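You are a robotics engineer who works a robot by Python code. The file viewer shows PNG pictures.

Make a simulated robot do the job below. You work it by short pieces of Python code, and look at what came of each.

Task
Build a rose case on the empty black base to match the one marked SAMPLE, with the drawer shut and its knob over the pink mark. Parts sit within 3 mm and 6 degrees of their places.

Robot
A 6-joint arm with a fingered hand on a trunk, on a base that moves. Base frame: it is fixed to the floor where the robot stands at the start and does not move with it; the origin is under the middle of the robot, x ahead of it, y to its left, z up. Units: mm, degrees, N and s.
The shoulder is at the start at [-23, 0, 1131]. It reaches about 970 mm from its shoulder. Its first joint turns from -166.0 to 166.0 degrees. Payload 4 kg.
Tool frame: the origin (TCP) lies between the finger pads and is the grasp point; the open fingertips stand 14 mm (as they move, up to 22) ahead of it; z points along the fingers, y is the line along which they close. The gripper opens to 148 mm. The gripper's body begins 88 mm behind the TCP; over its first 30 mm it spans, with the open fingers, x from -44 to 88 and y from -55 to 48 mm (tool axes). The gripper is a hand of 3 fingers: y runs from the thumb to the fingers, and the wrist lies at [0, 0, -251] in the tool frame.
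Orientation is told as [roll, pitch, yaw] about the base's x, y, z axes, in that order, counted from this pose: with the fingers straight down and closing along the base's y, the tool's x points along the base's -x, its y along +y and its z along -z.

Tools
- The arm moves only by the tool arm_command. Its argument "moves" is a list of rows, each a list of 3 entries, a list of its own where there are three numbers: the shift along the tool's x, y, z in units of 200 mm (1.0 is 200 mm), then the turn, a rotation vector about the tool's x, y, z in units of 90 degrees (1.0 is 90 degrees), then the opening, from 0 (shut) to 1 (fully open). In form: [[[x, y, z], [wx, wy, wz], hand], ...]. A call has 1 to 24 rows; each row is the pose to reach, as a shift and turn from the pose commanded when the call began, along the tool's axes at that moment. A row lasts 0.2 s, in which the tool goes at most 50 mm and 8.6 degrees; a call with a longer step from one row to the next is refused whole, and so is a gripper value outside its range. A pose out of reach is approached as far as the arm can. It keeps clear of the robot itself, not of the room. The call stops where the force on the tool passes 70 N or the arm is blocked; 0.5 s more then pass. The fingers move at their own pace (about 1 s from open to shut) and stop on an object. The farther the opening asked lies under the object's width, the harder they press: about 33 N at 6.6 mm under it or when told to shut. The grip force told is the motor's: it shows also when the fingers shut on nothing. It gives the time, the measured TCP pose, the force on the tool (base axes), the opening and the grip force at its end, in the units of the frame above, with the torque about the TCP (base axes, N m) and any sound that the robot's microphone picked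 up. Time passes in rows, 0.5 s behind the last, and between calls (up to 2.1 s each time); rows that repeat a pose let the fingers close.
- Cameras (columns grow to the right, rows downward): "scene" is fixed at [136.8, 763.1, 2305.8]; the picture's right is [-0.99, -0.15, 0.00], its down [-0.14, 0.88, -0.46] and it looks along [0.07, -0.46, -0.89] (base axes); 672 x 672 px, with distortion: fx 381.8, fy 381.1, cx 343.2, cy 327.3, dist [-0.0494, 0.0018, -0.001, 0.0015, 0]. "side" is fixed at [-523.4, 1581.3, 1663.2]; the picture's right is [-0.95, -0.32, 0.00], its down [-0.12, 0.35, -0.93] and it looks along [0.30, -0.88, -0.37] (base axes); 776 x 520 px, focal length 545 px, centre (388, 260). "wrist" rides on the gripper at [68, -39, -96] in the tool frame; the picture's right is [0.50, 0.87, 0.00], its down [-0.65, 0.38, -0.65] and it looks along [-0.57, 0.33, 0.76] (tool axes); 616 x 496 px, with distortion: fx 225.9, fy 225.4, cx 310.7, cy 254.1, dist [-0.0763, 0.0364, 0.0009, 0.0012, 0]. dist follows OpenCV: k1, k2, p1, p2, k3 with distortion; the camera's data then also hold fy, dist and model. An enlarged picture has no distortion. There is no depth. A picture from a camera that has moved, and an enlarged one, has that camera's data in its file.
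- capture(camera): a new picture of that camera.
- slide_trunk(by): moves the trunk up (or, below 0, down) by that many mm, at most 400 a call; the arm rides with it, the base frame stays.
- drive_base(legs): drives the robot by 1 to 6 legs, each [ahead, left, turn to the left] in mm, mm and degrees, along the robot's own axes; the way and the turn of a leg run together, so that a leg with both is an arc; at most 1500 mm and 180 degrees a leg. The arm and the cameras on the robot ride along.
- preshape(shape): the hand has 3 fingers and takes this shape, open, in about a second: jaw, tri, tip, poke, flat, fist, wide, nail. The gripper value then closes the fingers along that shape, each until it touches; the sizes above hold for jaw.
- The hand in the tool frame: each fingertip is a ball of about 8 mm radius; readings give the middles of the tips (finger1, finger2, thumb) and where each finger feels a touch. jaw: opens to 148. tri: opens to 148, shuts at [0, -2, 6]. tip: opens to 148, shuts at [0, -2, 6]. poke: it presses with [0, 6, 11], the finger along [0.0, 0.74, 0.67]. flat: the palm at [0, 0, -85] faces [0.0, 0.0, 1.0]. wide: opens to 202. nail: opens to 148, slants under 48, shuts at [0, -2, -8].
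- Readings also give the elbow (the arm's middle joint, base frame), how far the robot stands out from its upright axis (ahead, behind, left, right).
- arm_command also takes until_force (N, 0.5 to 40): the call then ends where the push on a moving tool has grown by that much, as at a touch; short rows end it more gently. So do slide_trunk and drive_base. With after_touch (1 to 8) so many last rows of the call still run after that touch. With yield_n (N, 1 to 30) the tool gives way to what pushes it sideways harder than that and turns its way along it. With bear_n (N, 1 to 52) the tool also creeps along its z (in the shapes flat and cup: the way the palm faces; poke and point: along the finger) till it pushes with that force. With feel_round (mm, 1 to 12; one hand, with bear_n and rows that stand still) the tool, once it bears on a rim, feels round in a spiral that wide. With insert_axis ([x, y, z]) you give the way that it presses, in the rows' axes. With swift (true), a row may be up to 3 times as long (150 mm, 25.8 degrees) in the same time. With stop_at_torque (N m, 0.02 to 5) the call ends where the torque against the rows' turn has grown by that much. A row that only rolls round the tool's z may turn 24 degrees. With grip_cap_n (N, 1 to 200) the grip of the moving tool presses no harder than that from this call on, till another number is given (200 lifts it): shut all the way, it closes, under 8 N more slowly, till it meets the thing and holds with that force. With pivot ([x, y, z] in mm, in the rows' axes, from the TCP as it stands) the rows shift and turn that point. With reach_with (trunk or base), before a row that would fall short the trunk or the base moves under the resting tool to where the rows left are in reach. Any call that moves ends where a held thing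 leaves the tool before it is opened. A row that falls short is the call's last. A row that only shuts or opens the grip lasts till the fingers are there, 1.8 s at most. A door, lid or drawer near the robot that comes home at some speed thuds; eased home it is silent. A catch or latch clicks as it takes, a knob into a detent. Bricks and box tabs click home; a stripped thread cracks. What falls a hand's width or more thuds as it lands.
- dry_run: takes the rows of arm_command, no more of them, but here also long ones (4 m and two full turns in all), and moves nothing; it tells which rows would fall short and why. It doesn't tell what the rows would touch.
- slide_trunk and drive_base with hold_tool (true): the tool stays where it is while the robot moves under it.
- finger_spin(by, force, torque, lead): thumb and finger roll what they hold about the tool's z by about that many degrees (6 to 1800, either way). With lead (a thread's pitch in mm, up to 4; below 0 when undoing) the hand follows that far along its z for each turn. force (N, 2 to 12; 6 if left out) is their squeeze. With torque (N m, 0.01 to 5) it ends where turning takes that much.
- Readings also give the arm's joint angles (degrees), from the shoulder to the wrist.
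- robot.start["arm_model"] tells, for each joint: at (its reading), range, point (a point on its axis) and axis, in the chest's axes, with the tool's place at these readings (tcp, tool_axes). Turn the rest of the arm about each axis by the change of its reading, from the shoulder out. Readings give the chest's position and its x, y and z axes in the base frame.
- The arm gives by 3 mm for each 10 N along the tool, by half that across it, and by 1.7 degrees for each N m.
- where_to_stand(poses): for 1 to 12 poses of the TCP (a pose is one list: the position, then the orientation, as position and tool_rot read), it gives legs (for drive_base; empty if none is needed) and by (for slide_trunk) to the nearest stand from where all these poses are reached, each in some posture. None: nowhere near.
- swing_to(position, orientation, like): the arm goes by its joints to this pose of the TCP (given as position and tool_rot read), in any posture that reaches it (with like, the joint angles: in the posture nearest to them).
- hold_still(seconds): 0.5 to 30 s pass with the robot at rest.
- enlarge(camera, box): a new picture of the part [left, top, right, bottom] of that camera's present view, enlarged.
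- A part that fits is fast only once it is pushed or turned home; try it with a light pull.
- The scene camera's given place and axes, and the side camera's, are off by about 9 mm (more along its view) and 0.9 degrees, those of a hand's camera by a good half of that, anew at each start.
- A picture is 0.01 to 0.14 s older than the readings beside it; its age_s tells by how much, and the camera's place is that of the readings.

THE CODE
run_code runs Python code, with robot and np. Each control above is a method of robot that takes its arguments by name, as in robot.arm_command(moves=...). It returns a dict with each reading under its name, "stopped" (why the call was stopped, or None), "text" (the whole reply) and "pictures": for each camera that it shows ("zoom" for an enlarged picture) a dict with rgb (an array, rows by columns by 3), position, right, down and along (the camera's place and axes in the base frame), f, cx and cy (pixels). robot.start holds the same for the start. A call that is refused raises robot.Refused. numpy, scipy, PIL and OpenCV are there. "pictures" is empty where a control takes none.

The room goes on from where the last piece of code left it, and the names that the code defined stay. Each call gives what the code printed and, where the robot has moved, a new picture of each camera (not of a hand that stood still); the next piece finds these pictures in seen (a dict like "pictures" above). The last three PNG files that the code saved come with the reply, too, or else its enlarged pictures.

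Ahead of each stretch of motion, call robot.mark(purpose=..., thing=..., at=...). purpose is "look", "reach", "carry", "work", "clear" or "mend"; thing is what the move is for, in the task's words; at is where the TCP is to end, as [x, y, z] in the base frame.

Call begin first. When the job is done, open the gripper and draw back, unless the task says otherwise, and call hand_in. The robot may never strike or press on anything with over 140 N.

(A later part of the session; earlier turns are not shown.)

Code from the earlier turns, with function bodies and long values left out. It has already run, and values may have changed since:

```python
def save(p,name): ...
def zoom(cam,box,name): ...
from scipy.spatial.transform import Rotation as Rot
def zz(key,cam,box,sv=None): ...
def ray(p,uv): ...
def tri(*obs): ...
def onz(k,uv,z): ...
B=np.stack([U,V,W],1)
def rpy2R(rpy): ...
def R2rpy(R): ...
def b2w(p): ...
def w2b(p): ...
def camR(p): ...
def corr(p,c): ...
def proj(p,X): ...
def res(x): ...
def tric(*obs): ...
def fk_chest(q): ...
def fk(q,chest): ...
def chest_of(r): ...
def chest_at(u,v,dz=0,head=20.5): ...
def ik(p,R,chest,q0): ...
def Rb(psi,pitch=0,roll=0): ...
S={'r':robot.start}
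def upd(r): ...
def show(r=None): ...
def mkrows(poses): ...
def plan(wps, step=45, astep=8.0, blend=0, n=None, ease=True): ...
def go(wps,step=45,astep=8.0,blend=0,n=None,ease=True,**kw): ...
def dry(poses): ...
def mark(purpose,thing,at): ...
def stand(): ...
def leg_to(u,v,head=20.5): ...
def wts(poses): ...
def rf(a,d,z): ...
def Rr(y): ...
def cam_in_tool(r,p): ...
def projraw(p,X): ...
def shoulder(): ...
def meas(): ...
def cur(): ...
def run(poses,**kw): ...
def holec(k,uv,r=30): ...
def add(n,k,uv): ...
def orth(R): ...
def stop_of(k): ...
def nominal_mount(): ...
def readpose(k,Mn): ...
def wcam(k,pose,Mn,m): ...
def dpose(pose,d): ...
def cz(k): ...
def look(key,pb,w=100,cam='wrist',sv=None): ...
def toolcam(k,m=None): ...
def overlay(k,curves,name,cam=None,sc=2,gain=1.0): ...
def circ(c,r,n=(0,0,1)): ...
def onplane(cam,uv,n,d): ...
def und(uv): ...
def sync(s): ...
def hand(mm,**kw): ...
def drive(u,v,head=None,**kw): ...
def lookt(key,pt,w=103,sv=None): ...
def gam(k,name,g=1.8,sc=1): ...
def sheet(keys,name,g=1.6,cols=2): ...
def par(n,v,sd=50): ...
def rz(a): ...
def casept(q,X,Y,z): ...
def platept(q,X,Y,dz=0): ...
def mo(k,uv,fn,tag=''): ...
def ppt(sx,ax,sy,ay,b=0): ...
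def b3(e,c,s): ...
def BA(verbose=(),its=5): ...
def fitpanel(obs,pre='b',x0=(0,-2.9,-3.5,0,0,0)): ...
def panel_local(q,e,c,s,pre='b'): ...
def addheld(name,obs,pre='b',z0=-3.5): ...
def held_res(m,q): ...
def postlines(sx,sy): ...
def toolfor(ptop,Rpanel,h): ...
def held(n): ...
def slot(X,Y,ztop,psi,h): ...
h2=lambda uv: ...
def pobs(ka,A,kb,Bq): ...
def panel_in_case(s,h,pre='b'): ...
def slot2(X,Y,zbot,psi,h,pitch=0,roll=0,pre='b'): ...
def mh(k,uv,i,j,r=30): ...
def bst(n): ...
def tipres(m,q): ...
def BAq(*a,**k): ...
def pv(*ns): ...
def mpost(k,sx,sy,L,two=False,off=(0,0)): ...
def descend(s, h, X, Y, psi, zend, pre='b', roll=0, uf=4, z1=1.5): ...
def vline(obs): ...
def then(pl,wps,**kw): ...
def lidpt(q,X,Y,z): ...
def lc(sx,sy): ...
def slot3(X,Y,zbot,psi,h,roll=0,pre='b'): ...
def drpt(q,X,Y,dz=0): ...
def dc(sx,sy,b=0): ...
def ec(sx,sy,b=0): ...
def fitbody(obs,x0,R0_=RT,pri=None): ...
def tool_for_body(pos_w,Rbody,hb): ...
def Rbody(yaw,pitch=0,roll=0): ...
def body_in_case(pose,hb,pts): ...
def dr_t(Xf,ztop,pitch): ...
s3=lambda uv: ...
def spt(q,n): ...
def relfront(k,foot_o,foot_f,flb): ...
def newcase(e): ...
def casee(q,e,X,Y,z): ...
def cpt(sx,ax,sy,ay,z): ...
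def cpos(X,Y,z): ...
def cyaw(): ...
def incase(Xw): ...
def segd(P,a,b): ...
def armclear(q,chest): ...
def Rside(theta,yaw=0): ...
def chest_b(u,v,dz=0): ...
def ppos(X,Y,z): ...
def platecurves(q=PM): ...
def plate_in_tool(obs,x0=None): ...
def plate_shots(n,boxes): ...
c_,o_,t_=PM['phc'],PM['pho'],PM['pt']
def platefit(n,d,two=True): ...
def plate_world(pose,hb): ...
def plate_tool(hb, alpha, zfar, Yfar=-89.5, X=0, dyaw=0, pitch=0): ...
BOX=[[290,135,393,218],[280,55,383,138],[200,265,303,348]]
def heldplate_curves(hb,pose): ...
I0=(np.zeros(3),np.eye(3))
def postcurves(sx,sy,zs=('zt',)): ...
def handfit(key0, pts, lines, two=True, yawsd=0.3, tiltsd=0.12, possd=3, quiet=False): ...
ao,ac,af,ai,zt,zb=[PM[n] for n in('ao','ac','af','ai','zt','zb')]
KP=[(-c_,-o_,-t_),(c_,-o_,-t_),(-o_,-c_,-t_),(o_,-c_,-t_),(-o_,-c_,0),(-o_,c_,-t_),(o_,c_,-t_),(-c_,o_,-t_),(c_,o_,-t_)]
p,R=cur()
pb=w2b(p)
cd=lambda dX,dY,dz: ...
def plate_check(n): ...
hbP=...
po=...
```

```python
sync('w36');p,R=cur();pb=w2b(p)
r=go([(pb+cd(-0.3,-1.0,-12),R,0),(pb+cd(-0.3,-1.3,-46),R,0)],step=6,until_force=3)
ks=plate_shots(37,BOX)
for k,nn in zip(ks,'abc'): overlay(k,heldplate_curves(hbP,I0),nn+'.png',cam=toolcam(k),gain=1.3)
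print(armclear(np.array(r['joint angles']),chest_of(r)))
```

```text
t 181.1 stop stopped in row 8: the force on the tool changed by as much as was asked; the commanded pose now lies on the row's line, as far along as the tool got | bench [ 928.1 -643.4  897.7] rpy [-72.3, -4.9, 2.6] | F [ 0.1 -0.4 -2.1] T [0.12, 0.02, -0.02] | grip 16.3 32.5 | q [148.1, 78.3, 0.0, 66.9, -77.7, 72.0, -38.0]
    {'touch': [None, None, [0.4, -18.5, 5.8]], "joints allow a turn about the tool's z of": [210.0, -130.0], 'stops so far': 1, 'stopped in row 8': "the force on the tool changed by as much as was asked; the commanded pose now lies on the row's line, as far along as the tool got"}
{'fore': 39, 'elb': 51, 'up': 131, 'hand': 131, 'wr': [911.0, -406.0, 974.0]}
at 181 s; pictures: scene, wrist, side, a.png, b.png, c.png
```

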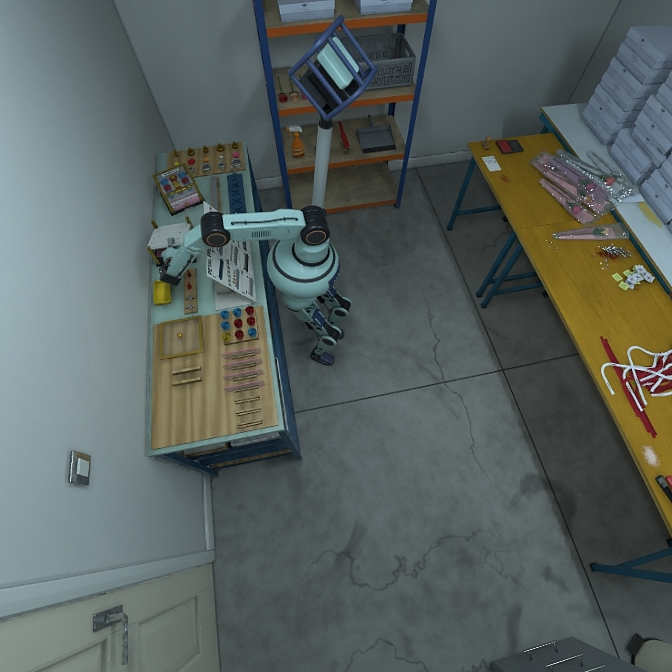

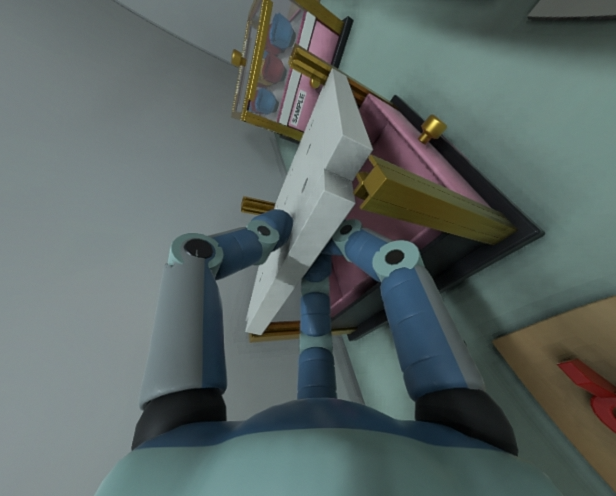

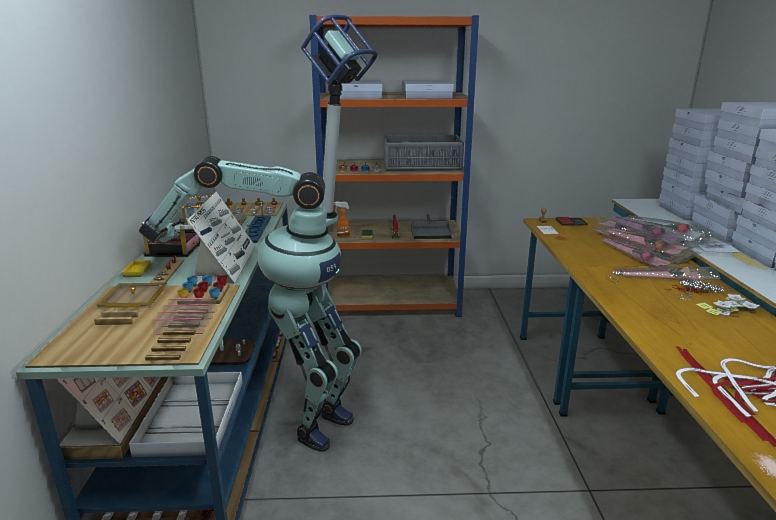

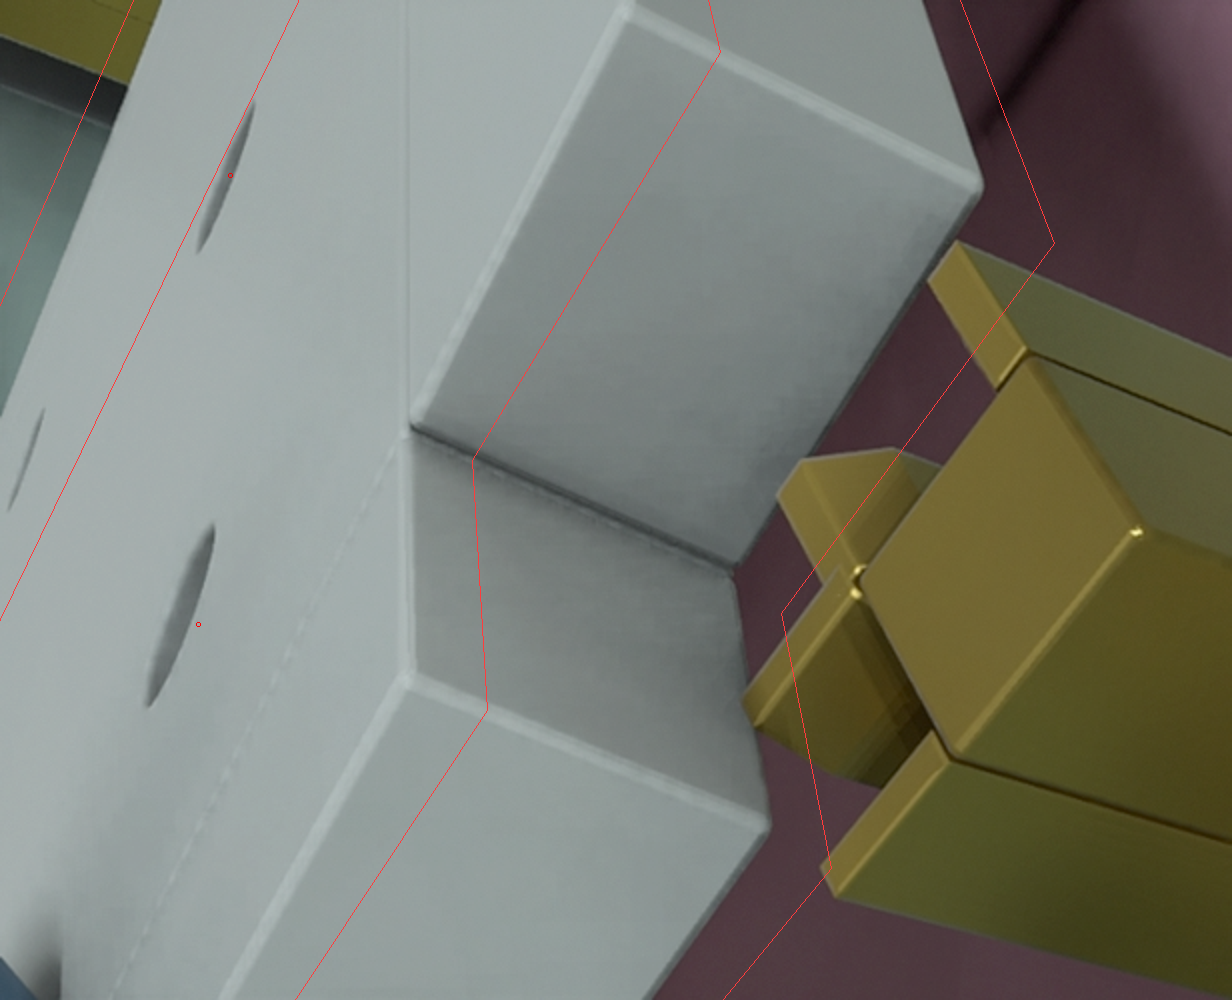

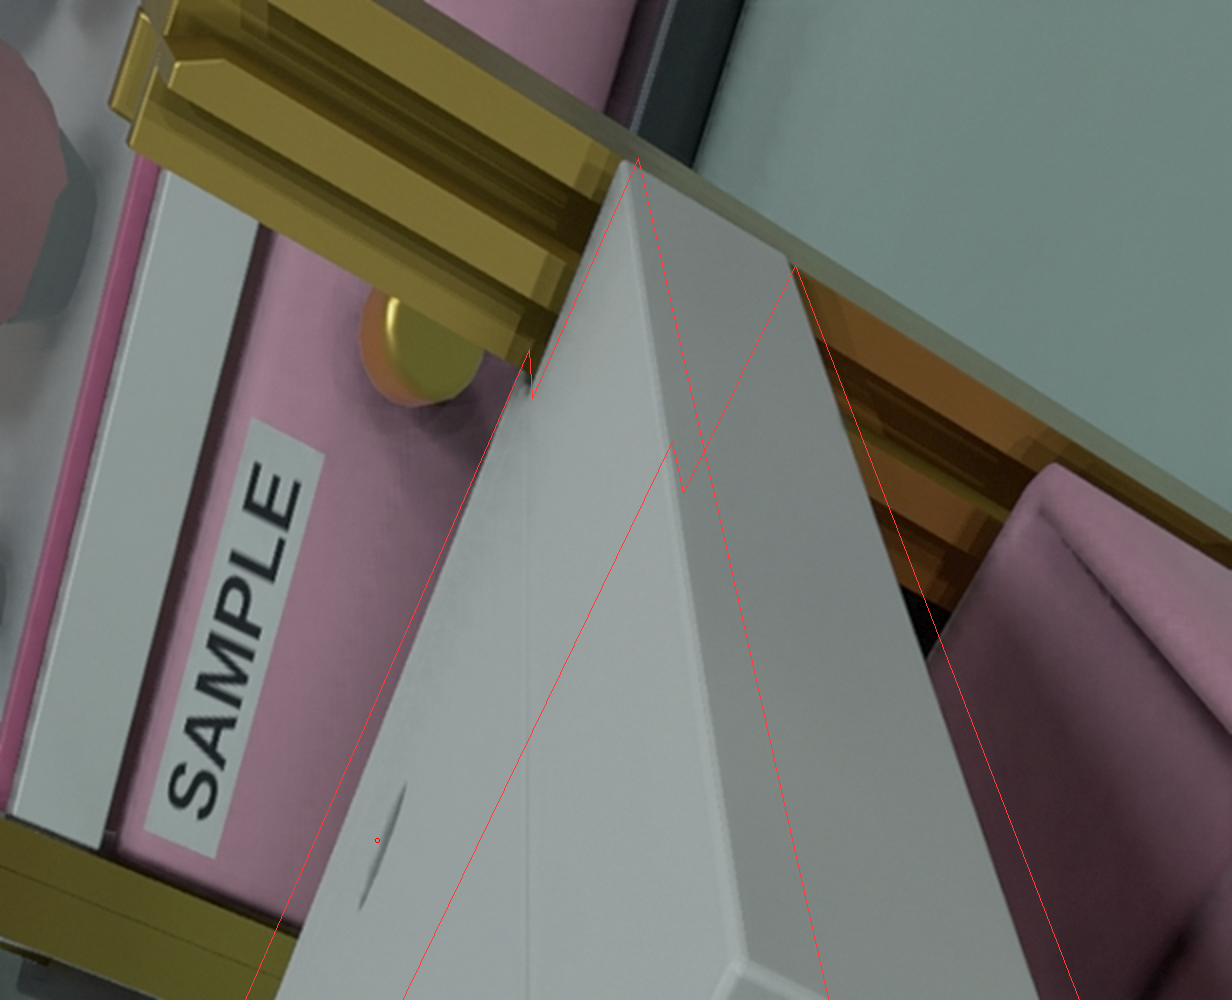

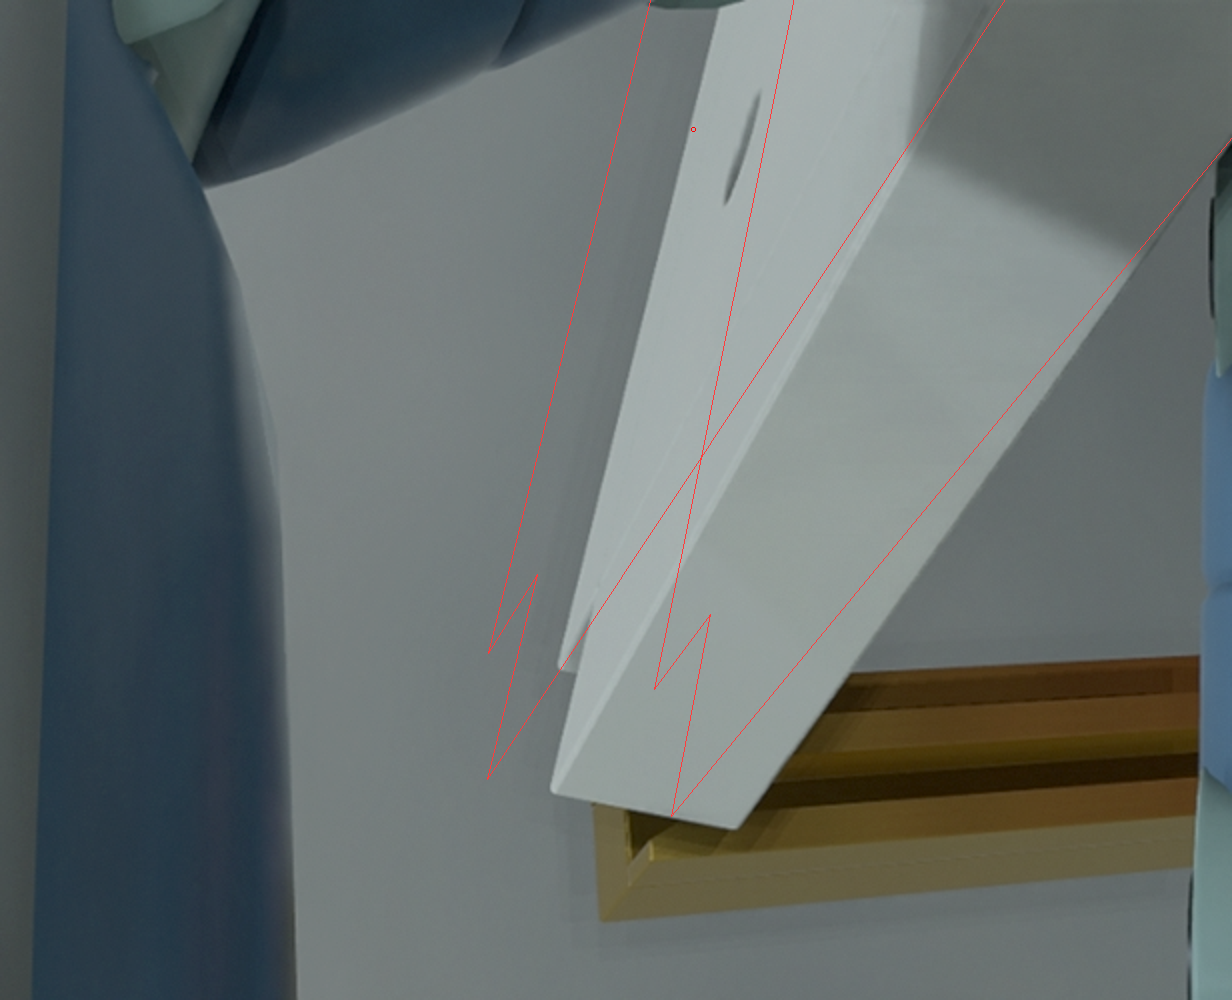

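```python
hbP0=hbP
hbP=platefit(37,{'a1':(626,7),'a1b':(985,184),'a2':(411,425),'a2b':(735,570),'a3':(407,676),'a3b':(772,827),'hfl':(180,616),'hfm':(226,177),'b1':(624,158),'b1b':(786,256),'hfr':(383,846),'c1':(550,792),'c1b':(738,830),'c2':(557,668),'hbl':(743,148)})
look('w37_br',w2b(cpos(84,-84,900)));gam('w37_br','a.png',1.7,2)
look('w37_fr',w2b(cpos(-84,-84,900)));gam('w37_fr','b.png',1.7,2)
```

```text
body in tool [-19.35, -16.54, 78.49, 1.42, 8.05, -5.68] sd [0.05, 0.05, 0.08, 0.03, 0.02, 0.03] res [ 1.5 -1.4 -0.8 -0.  -1.   2.5 -1.4  1.8  1.3 -1.  -0.3 -1.4  0.2  0.5  0.2  0.1  0.1 -0.5 -0.1 -1.   0.1  1.1  0.6  0.6 -1.8 -0.3  0.7  1.   0.6 -1.7]
at 181 s; pictures: a.png, b.png
```

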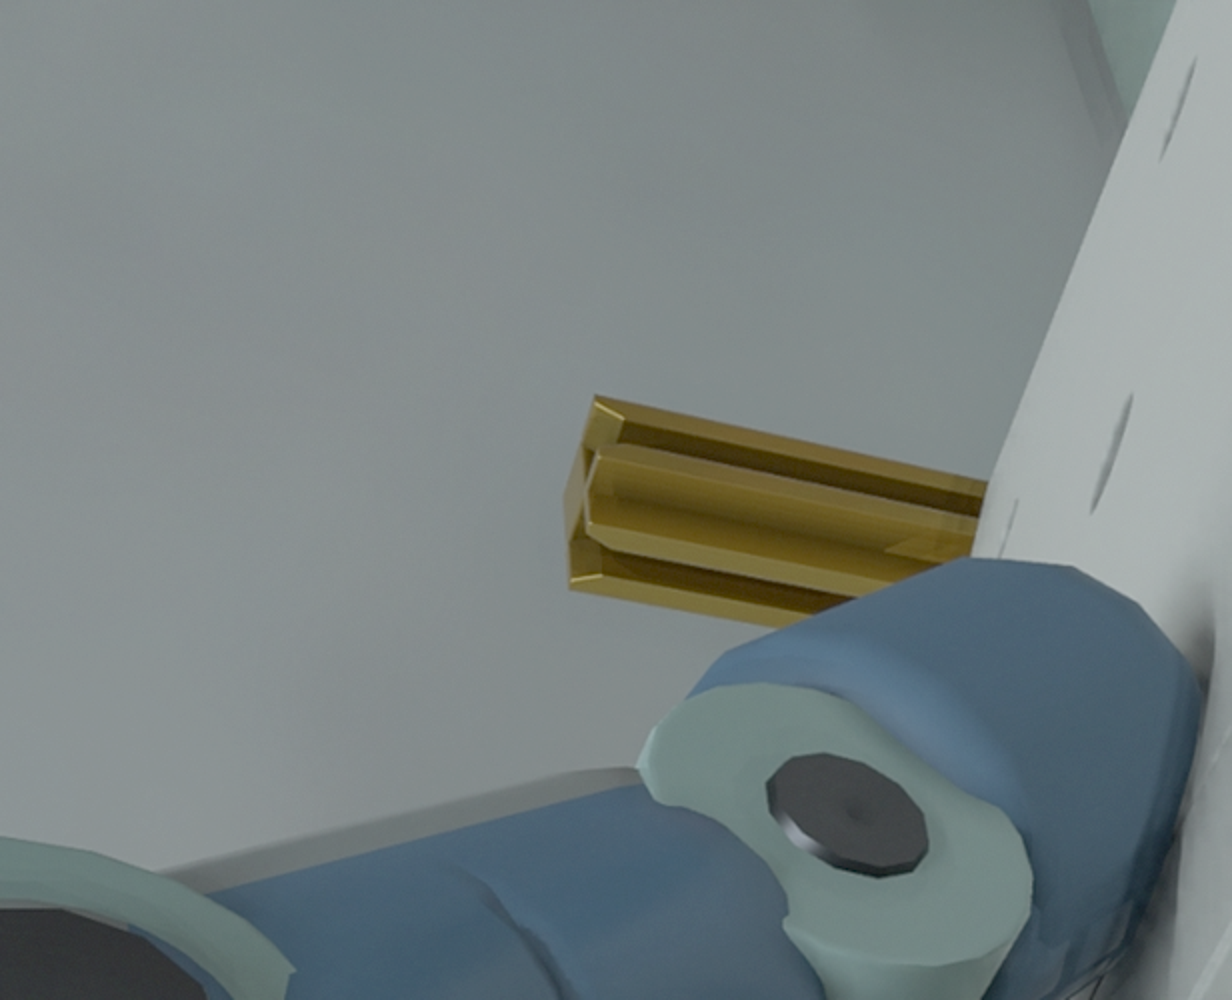

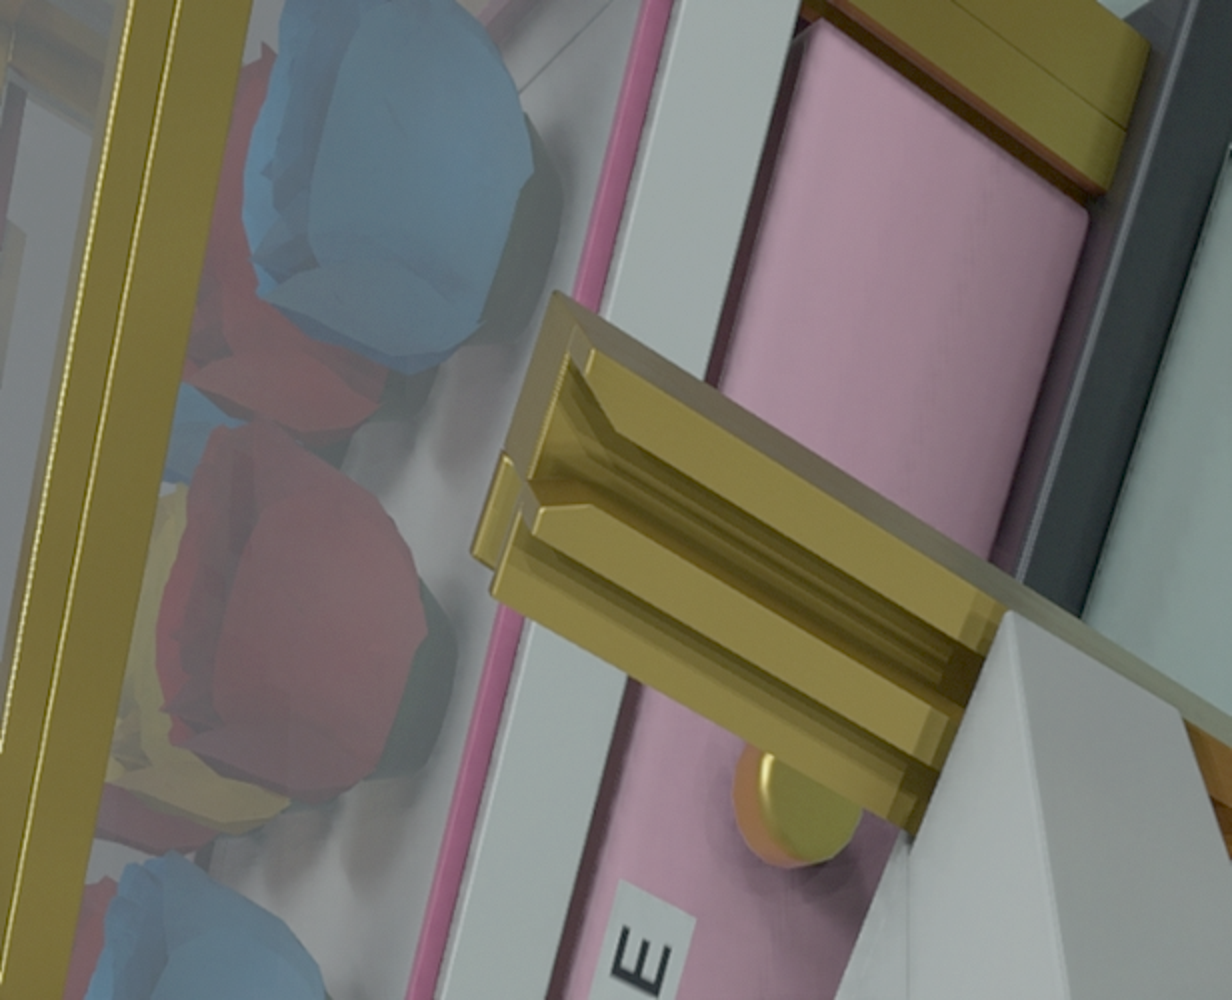

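```python
po=handfit('w37_a',[('w37_a',(1143,531),(-ao,ao,zt)),('w37_a',(835,898),(-af,ao,zt)),('w37_a',(958,239),(-ao,af,zt)),('w37_a',(775,495),(-ai,af,zt)),('w37_a',(741,700),(-af,ai,zt)),
  ('w37_fr',(555,289),(-ao,-ao,zt)),('w37_fr',(469,552),(-af,-ao,zt)),('w37_c',(600,923),(ao,ao,zt)),('w37_br',(595,394),(af,-ao,zt)),('w37_br',(570,589),(ao,-af,zt))],
 [('w37_a',(1232,358),(-ao,af)),('w37_b',(1232,511),(-ao,-ao)),('w37_c',(1190,868),(ao,ao)),('w37_c',(1190,815),(af,ao)),('w37_c',(1190,656),(ai,af))])
KP2=KP+[(-c_,c_,-t_),(-c_,82,-t_),(-81,c_,-t_),(c_,c_,-t_),(c_,o_,0),(-c_,o_,0),(o_,-c_,0),(c_,-o_,0),(-c_,-o_,0)]
body_in_case(po,hbP,KP2)
print(Rot.from_matrix((B@rz(cyaw())).T@po[1]@hbP[1]).as_euler('xyz',degrees=True))
```

```text
hand vs reading [-0.62, 1.91, -0.38, -0.02, -0.2, 0.21] sd [0.05, 0.09, 0.08, 0.04, 0.04, 0.02] 
 res [-0.8 -1.1  0.6 -1.2 -0.9  2.   1.9 -0.8  0.3  0.3 -0.3 -1.   1.  -0.8 -0.2  0.3  0.2  0.6 -0.4  0.5  1.6  0.7 -0.   0.1  0.3]
   [-75.0, -91.0, -13.0] [-75.9, -86.9, 856.3]
   [75.0, -91.0, -13.0] [74.3, -84.9, 849.3]
   [-91.0, -75.0, -13.0] [-91.6, -72.0, 861.4]
   [91.0, -75.0, -13.0] [90.0, -69.5, 853.0]
   [-91.0, -75.0, 0.0] [-90.9, -75.8, 874.3]
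   [-91.0, 75.0, -13.0] [-91.5, 72.3, 903.8]
   [91.0, 75.0, -13.0] [90.1, 74.7, 895.3]
   [-75.0, 91.0, -13.0] [-75.8, 87.6, 907.5]
   [75.0, 91.0, -13.0] [74.3, 89.6, 900.5]
   [-75.0, 75.0, -13.0] [-75.8, 72.5, 903.0]
   [-75.0, 82.0, -13.0] [-75.8, 79.0, 905.0]
   [-81.0, 75.0, -13.0] [-81.6, 72.4, 903.3]
   [75.0, 75.0, -13.0] [74.3, 74.5, 896.1]
   [75.0, 91.0, 0.0] [75.0, 85.8, 913.4]
   [-75.0, 91.0, 0.0] [-75.2, 83.8, 920.4]
   [91.0, -75.0, 0.0] [90.7, -73.3, 865.9]
   [75.0, -91.0, 0.0] [74.9, -88.7, 862.2]
   [-75.0, -91.0, 0.0] [-75.2, -90.7, 869.2]
[16.4  2.7  0.8]
at 181 s; pictures: none, as the robot has not moved
```

```python
sync('w37');p,R=cur();pb=w2b(p)
p3,R3=plate_tool(hbP,16.4,841.5,-86.4,X=0.2);print(p3-pb)
pl=plan([(pb+cd(1.0,0.2,0.3),R,0)],n=1)
pl=then(pl,[(pb+cd(1.0,0.2,-5),R,0)],n=2,ease=False)
pl=then(pl,[(p3,R3,0)],step=4,astep=1)
r=run(pl,until_force=3)
ks=plate_shots(38,BOX)
for k,nn in zip(ks,'abc'): overlay(k,heldplate_curves(hbP,I0),nn+'.png',cam=toolcam(k),gain=1.3)
```

```text
[  1.1  -0.3 -12.5]
t 182.9 stop None | bench [ 927.2 -643.6  885.5] rpy [-72.4, -7.3, 1.6] | F [ 0.5  1.  -1. ] T [0.1, 0.03, 0.02] | grip 16.3 33.1 | q [148.0, 80.4, 0.0, 65.2, -77.8, 72.4, -35.1]
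    {'touch': [None, None, [0.0, -18.0, 4.9]], "joints allow a turn about the tool's z of": [200.0, -130.0], 'stops so far': 1}
   meas-cmd [-0.8 -1.   0.4] [0.18, 0.49, -0.41]
at 183 s; pictures: scene, wrist, side, a.png, b.png, c.png
```

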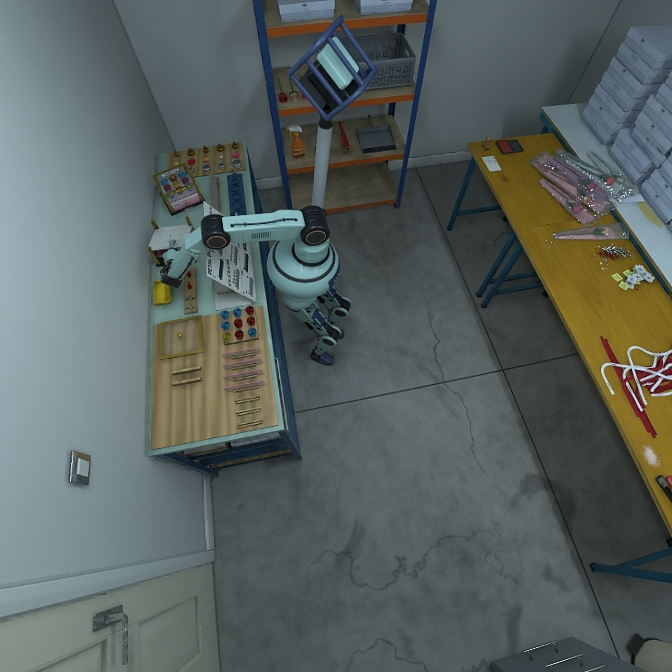

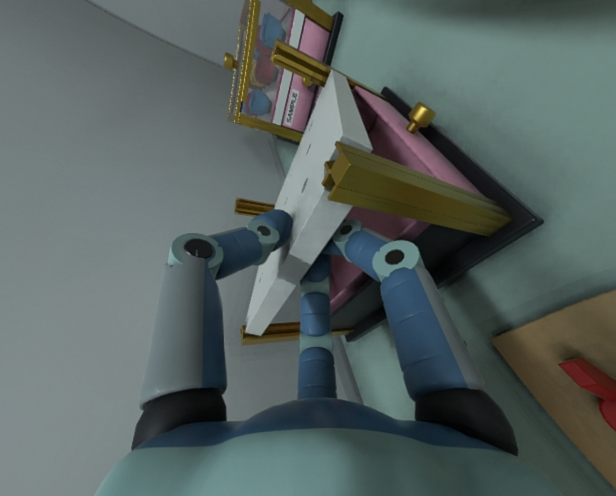

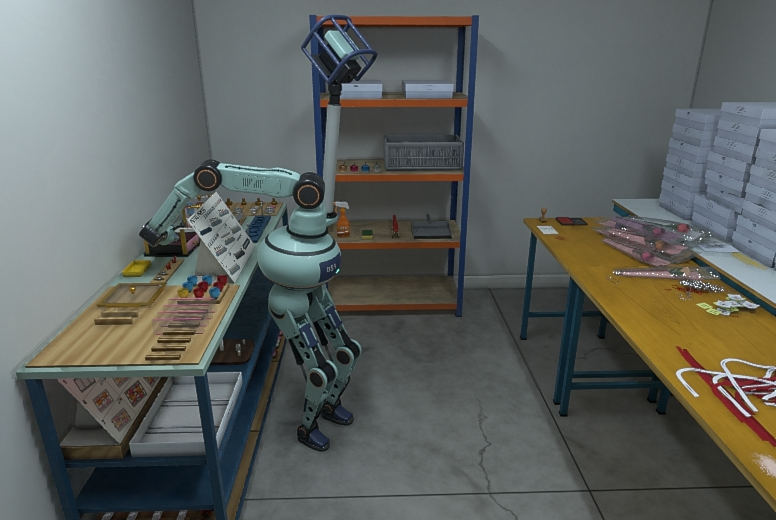

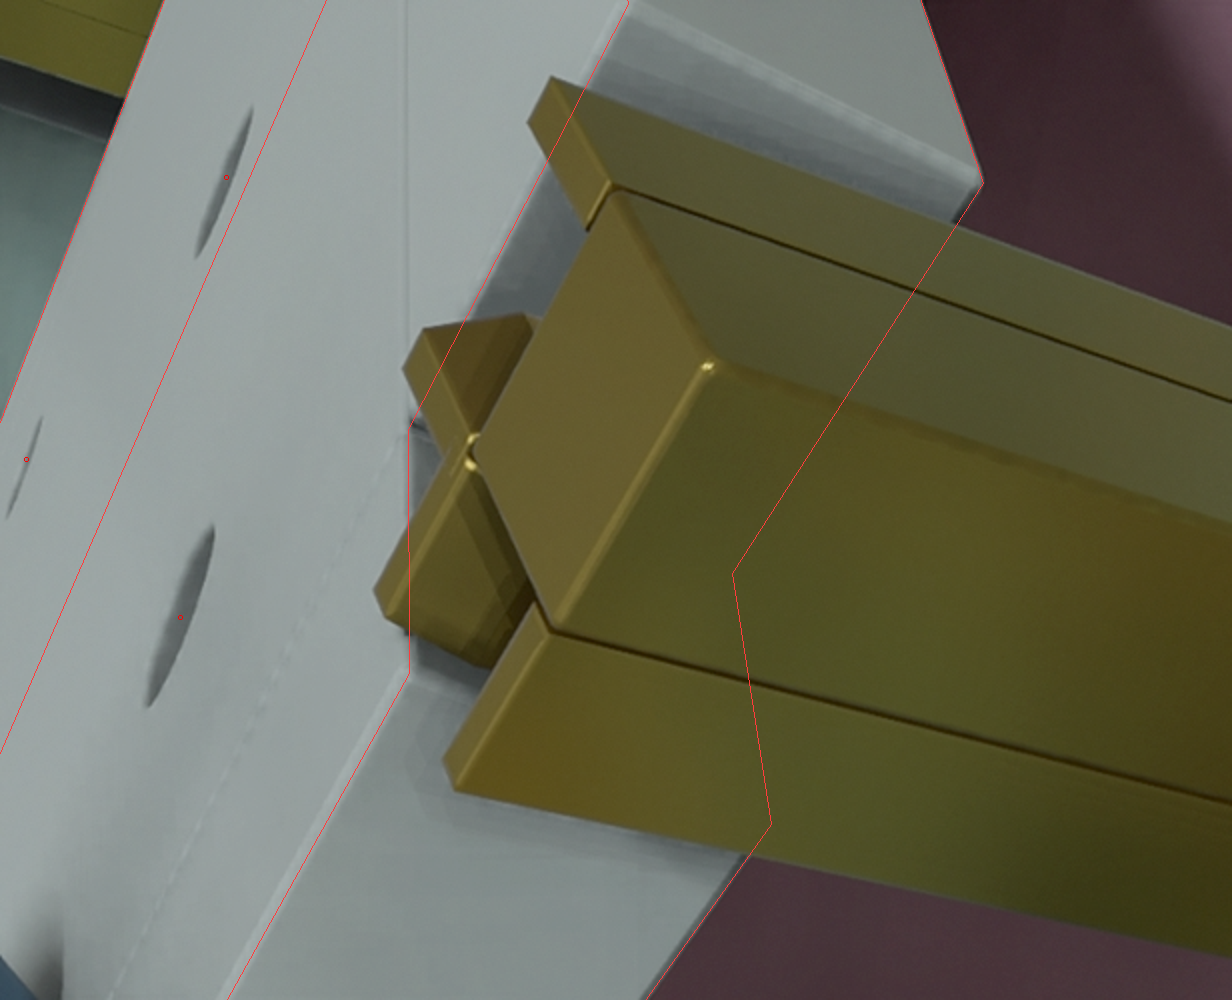

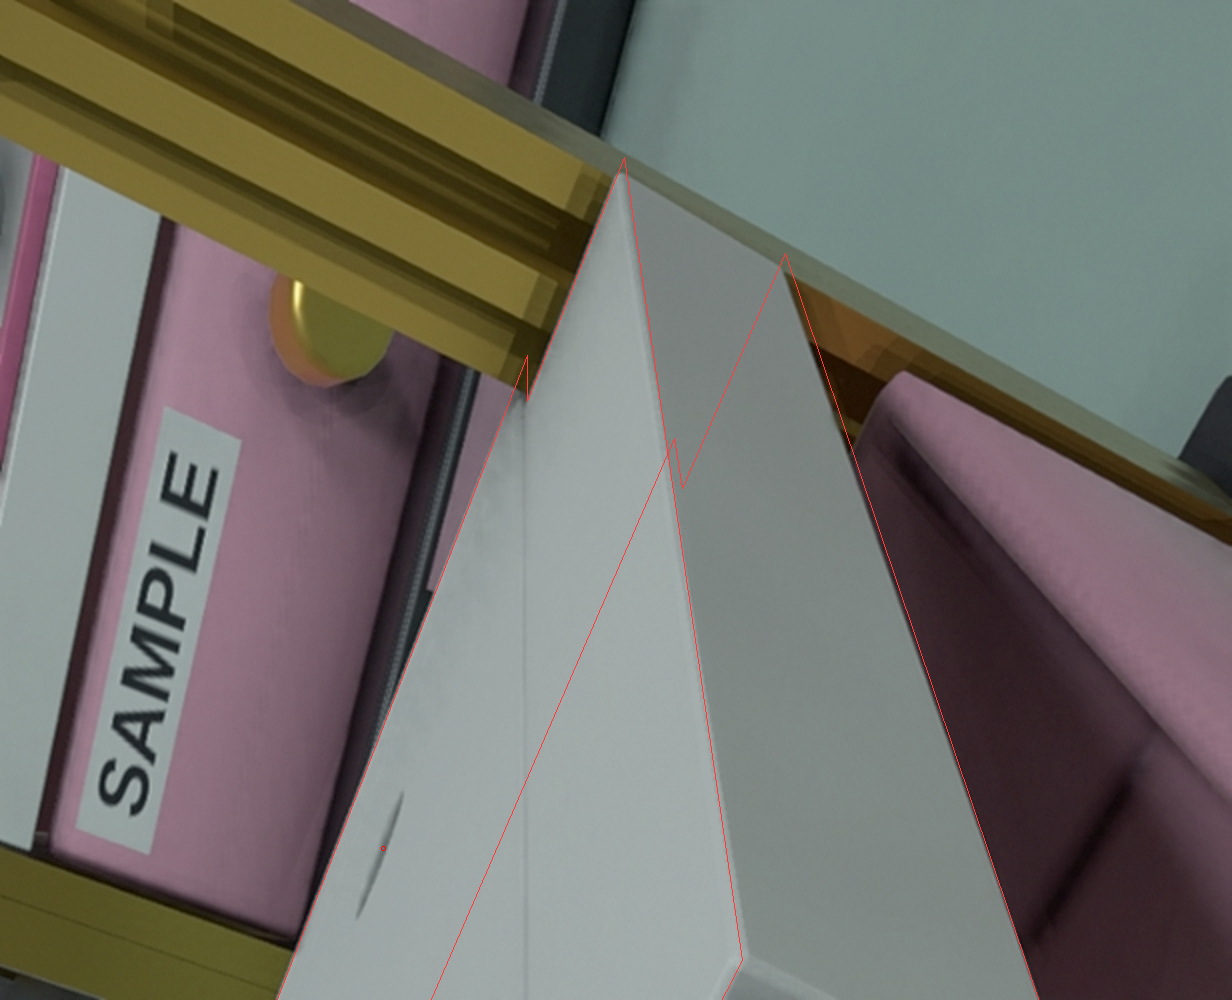

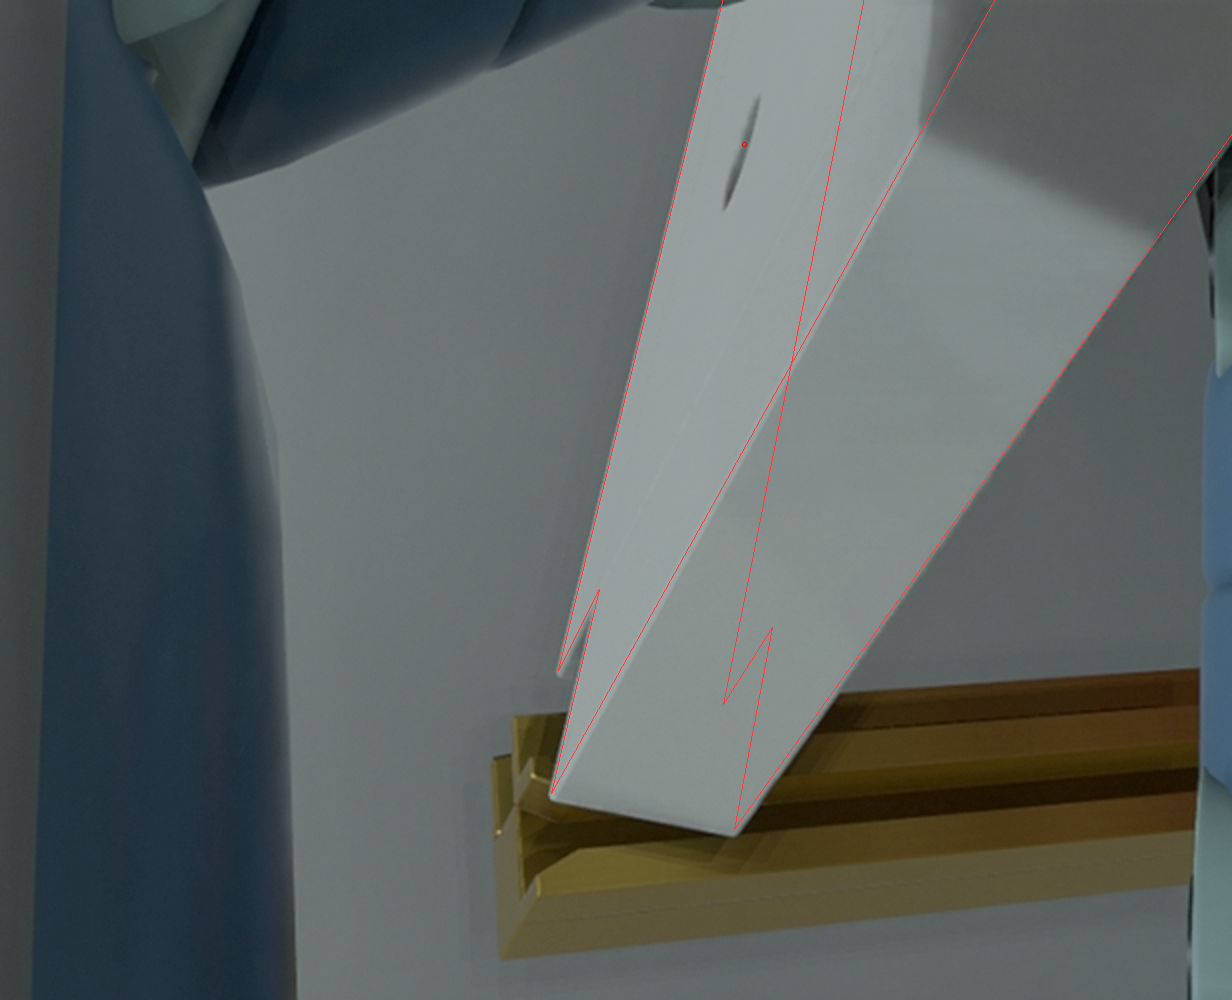

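```python
hbP=platefit(38,{'a1b':(984,180),'a3':(407,675),'hfl':(180,617),'hfm':(224,181),'b1':(621,169),'b1b':(783,266),'hfr':(380,855),'c1':(548,798),'c1b':(736,836),'c2':(556,675),'hbl':(742,152)})
look('w38_br',w2b(cpos(84,-84,900)));gam('w38_br','a.png',1.7,2)
look('w38_fr',w2b(cpos(-84,-84,900)));gam('w38_fr','b.png',1.7,2)
```

```text
body in tool [-19.7, -16.46, 78.35, 1.37, 7.83, -5.68] sd [0.05, 0.05, 0.09, 0.04, 0.03, 0.03] res [-1.2  1.4  1.  -1.9 -0.3  1.1  0.4  0.7  0.  -0.7 -0.3 -1.   0.6  0.2  0.7  0.8 -1.6 -0.   0.3  0.8  0.4 -1.1]
at 183 s; pictures: a.png, b.png
```

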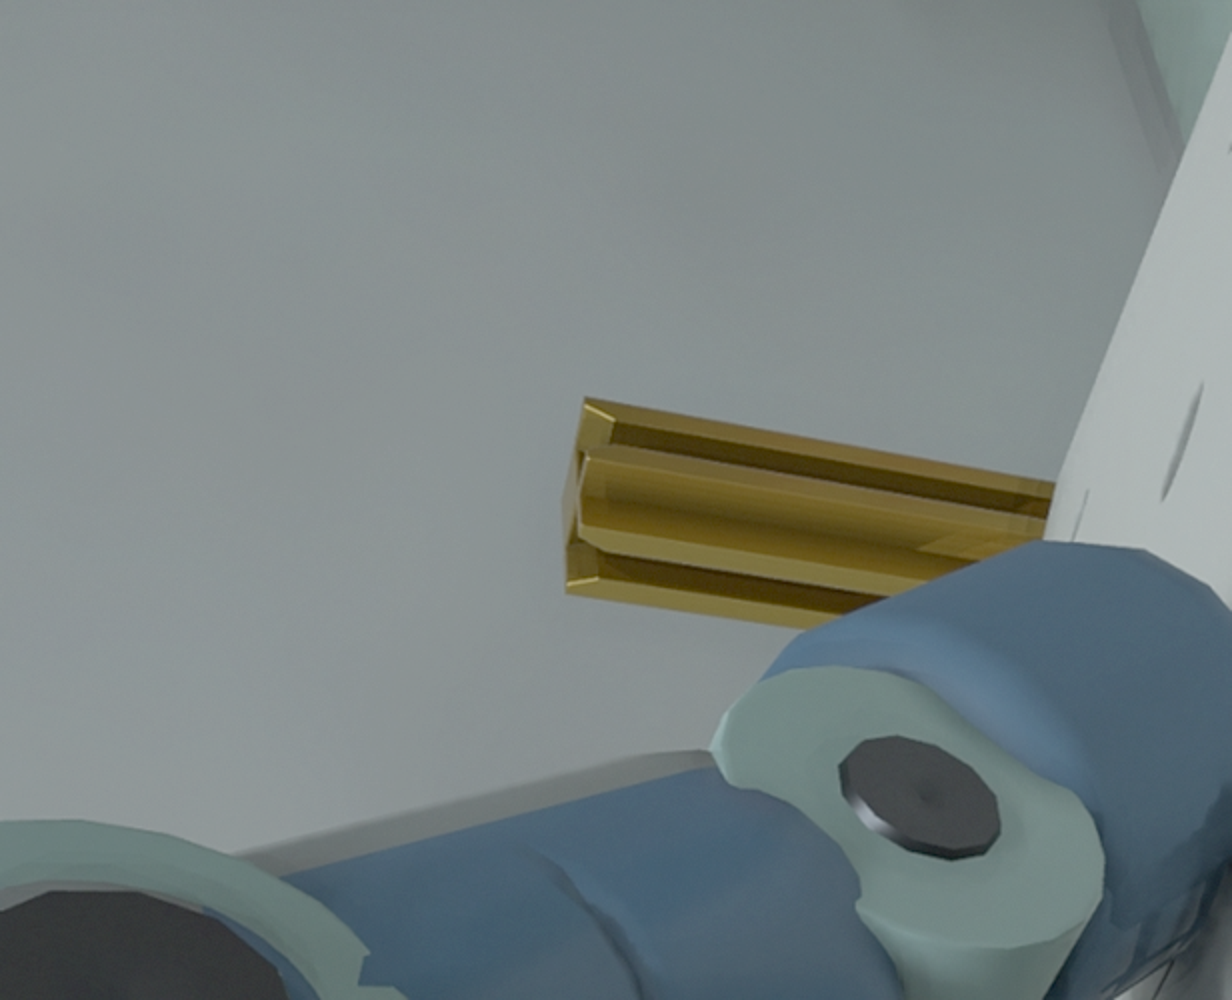

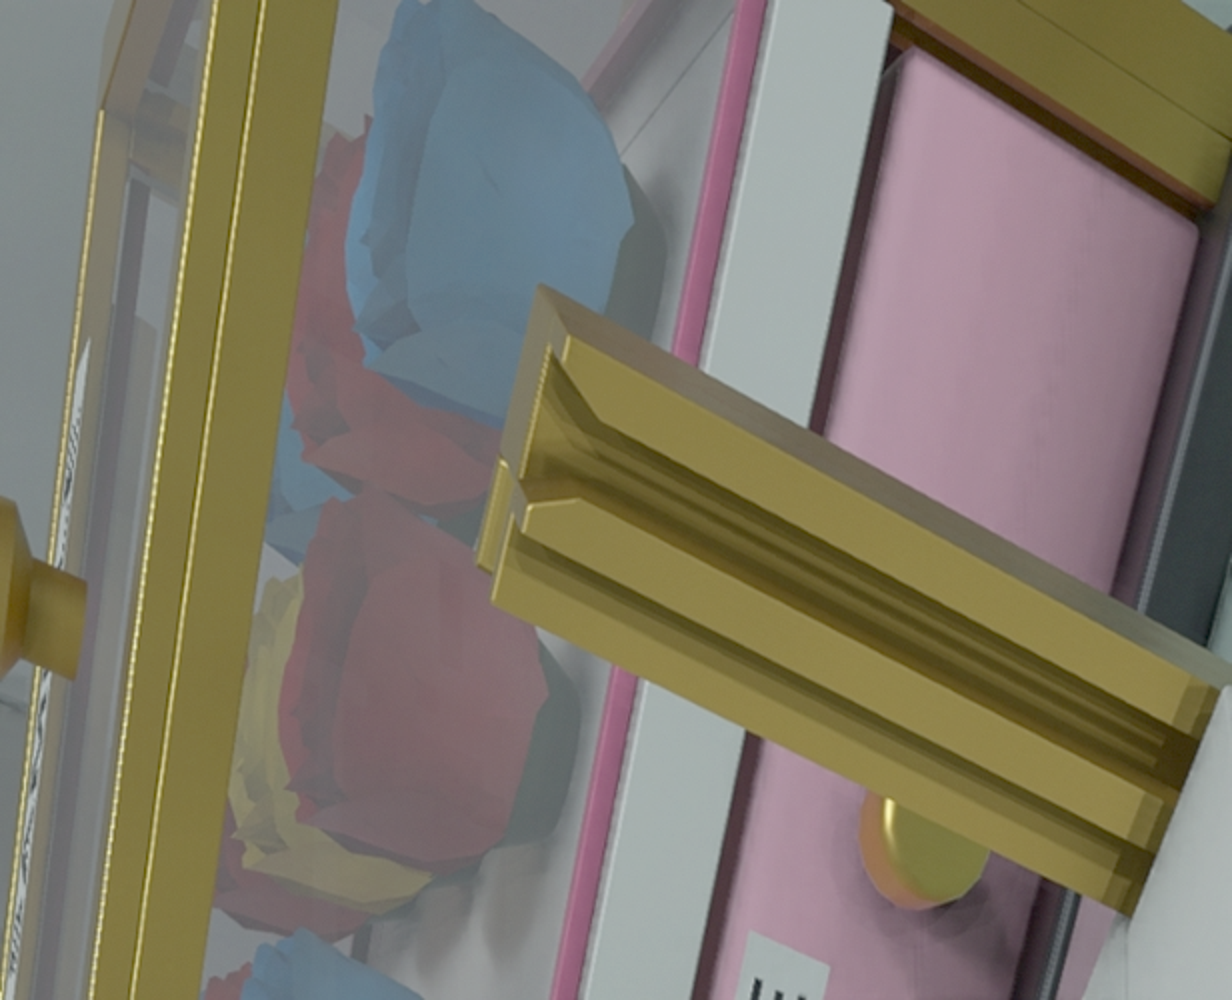

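```python
po=handfit('w38_a',[('w38_a',(714,361),(-ao,ao,zt)),('w38_a',(453,792),(-af,ao,zt)),('w38_a',(551,74),(-ao,af,zt)),('w38_a',(401,369),(-ai,af,zt)),('w38_a',(372,591),(-af,ai,zt)),
  ('w38_fr',(539,282),(-ao,-ao,zt)),('w38_fr',(473,565),(-af,-ao,zt)),('w38_c',(501,960),(ao,ao,zt)),('w38_c',(491,758),(ao,af,zt)),('w38_c',(513,716),(ai,af,zt)),('w38_br',(585,396),(af,-ao,zt)),('w38_br',(566,594),(ao,-af,zt))],
 [('w38_a',(1232,326),(-ao,af)),('w38_a',(1232,961),(-af,ao)),('w38_c',(1190,883),(ao,ao)),('w38_c',(1190,830),(af,ao)),('w38_c',(1190,669),(ai,af))])
body_in_case(po,hbP,KP2)
print(Rot.from_matrix((B@rz(cyaw())).T@po[1]@hbP[1]).as_euler('xyz',degrees=True))
for t in S['r']['fingertips']: print('tip in plate',hbP[1].T@(np.array(t)-hbP[0]),'in case',incase(po[0]+po[1]@np.array(t)))
print('tcp',incase(po[0]))
# plate in the hand right after the grasp (delta ~20)
hb32=platefit(32,{'a1':(603,92),'a1b':(769,186),'a2':(414,339),'a2b':(580,409),'a3':(514,530),'a3b':(684,591),'hfl':(90,401)})
for t in [[5.7,3.8,6.2],[-5.5,4.2,4.4],[0.6,-22.9,6.4]]: print('tip in plate',hb32[1].T@(np.array(t)-hb32[0]))
print(hbP[1].T@(-hbP[0]),hb32[1].T@(-hb32[0]))
```

```text
hand vs reading [-0.38, 1.85, -0.53, -0.13, -0.14, 0.18] sd [0.06, 0.1, 0.06, 0.04, 0.04, 0.02] 
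 res [-2.4  0.5  0.6 -1.8 -0.6  2.6  1.5 -1.   1.3 -0.2 -0.6 -0.2  0.8 -1.9 -1.   0.3 -0.4  2.9  0.7  0.   0.1  0.5 -0.1 -0.1  2.3 -2.   0.5 -0.5 -0. ]
   [-75.0, -91.0, -13.0] [-76.1, -85.8, 841.6]
   [75.0, -91.0, -13.0] [74.2, -86.0, 841.1]
   [-91.0, -75.0, -13.0] [-91.8, -70.7, 846.1]
   [91.0, -75.0, -13.0] [90.0, -70.9, 845.5]
   [-91.0, -75.0, 0.0] [-91.8, -74.5, 859.0]
   [-91.0, 75.0, -13.0] [-91.6, 73.5, 888.6]
   [91.0, 75.0, -13.0] [90.3, 73.3, 888.0]
   [-75.0, 91.0, -13.0] [-75.8, 88.6, 893.0]
   [75.0, 91.0, -13.0] [74.5, 88.5, 892.5]
   [-75.0, 75.0, -13.0] [-75.8, 73.5, 888.5]
   [-75.0, 82.0, -13.0] [-75.8, 80.0, 890.5]
   [-81.0, 75.0, -13.0] [-81.7, 73.5, 888.6]
   [75.0, 75.0, -13.0] [74.5, 73.3, 888.0]
   [75.0, 91.0, 0.0] [74.6, 84.6, 905.4]
   [-75.0, 91.0, 0.0] [-75.7, 84.8, 905.9]
   [91.0, -75.0, 0.0] [90.0, -74.7, 858.4]
   [75.0, -91.0, 0.0] [74.2, -89.8, 854.0]
   [-75.0, -91.0, 0.0] [-76.1, -89.6, 854.5]
[16.4  0.2 -0.1]
tip in plate [-33.5  70.5 -18.6] in case [-34.2  70.5 882.2]
tip in plate [-25.6  72.7 -19. ] in case [-26.2  72.6 882.3]
tip in plate [-30.4  70.8   4.4] in case [-31.   64.2 904.2]
tcp [-29.2  74.7 885. ]
body in tool [-21.47, -41.89, 73.49, 20.81, 6.28, 0.75] sd [0.28, 0.38, 0.37, 0.27, 0.21, 0.23] res [-0.1 -0.8 -0.1  0.5 -0.1  0.3 -1.   0.1  0.3  0.2  0.4 -0.   0.5 -0.3]
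tip in plate [-35.5  75.7 -19. ]
tip in plate [-24.6  78.7 -18.6]
tip in plate [-29.6  66.6   5.9]
[-28.6  75.4 -17. ] [-30.4  80.7 -13.2]
at 183 s; pictures: none, as the robot has not moved
```

```python
sync('w38');p,R=cur();pb=w2b(p)
e=R2rpy(B.T@R);print(e)
RC=Rside(23,cyaw()+4.5)
tipT=np.array([0,10.7,6.])
pC=w2b(cpos(-28,70.5,847.5)-RC@tipT);print(pC,pC-pb)
pA=pb+cd(0.7,-1.0,-6.5)
pl=plan([(pA,R,0)],step=3,ease=False)
pl+=[(pl[-1][0],R,27/148)]*2
pl=then(pl,[(pC,RC,27)],step=4,astep=1.6)
ch=chest_of(S['r']);q=np.array(S['r']['joint angles'],float)
for a,Rr,g in pl[::3]+pl[-1:]: print(armclear(ik(a,Rr,ch,q)[0],ch))
r=run(pl,until_force=4);print(r['fingertips'])
ks=plate_shots(39,BOX)
lookt('w39_e',(15,10,-10),w=154);gam('w39_e','a.png',2.0,2)
look('s_p39',w2b(cpos(0,0,860)),w=64,cam='scene');gam('s_p39','b.png',1.4,2)
```

```text
[-72.6  -7.5   1.8]
[ 928.1 -645.1  859.7] [  0.9  -3.  -25.3]
{'fore': 30, 'elb': 36, 'up': 117, 'hand': 137, 'wr': [910.0, -404.0, 957.0]}
{'fore': 27, 'elb': 32, 'up': 113, 'hand': 140, 'wr': [911.0, -404.0, 953.0]}
{'fore': 29, 'elb': 32, 'up': 112, 'hand': 142, 'wr': [914.0, -406.0, 954.0]}
{'fore': 30, 'elb': 31, 'up': 107, 'hand': 147, 'wr': [920.0, -411.0, 956.0]}
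{'fore': 31, 'elb': 29, 'up': 103, 'hand': 152, 'wr': [926.0, -414.0, 958.0]}
{'fore': 31, 'elb': 29, 'up': 103, 'hand': 152, 'wr': [926.0, -414.0, 958.0]}
t 186.2 stop stopped in row 11: the force on the tool changed by as much as was asked; the commanded pose now lies on the row's line, as far along as the tool got | bench [ 929.4 -644.   869. ] rpy [-69.3, -2.9, 0.7] | F [-0.4  3.  -0.8] T [-0.07, -0.03, 0.0] | grip 19.0 0.1 | q [148.5, 82.1, 0.0, 61.6, -73.6, 71.5, -42.2]
    {'touch': [[10.4, -1.0, 4.1], [-7.4, -0.3, 2.9], [0.0, -14.8, 6.5]], "joints allow a turn about the tool's z of": [210.0, -130.0], 'stops so far': 1, 'stopped in row 11': "the force on the tool changed by as much as was asked; the commanded pose now lies on the row's line, as far along as the tool got"}
[[10.8, 4.6, 4.7], [-7.6, 5.7, 3.8], [0.1, -21.0, 5.1]]
at 188 s; pictures: scene, wrist, side, a.png, b.png
```

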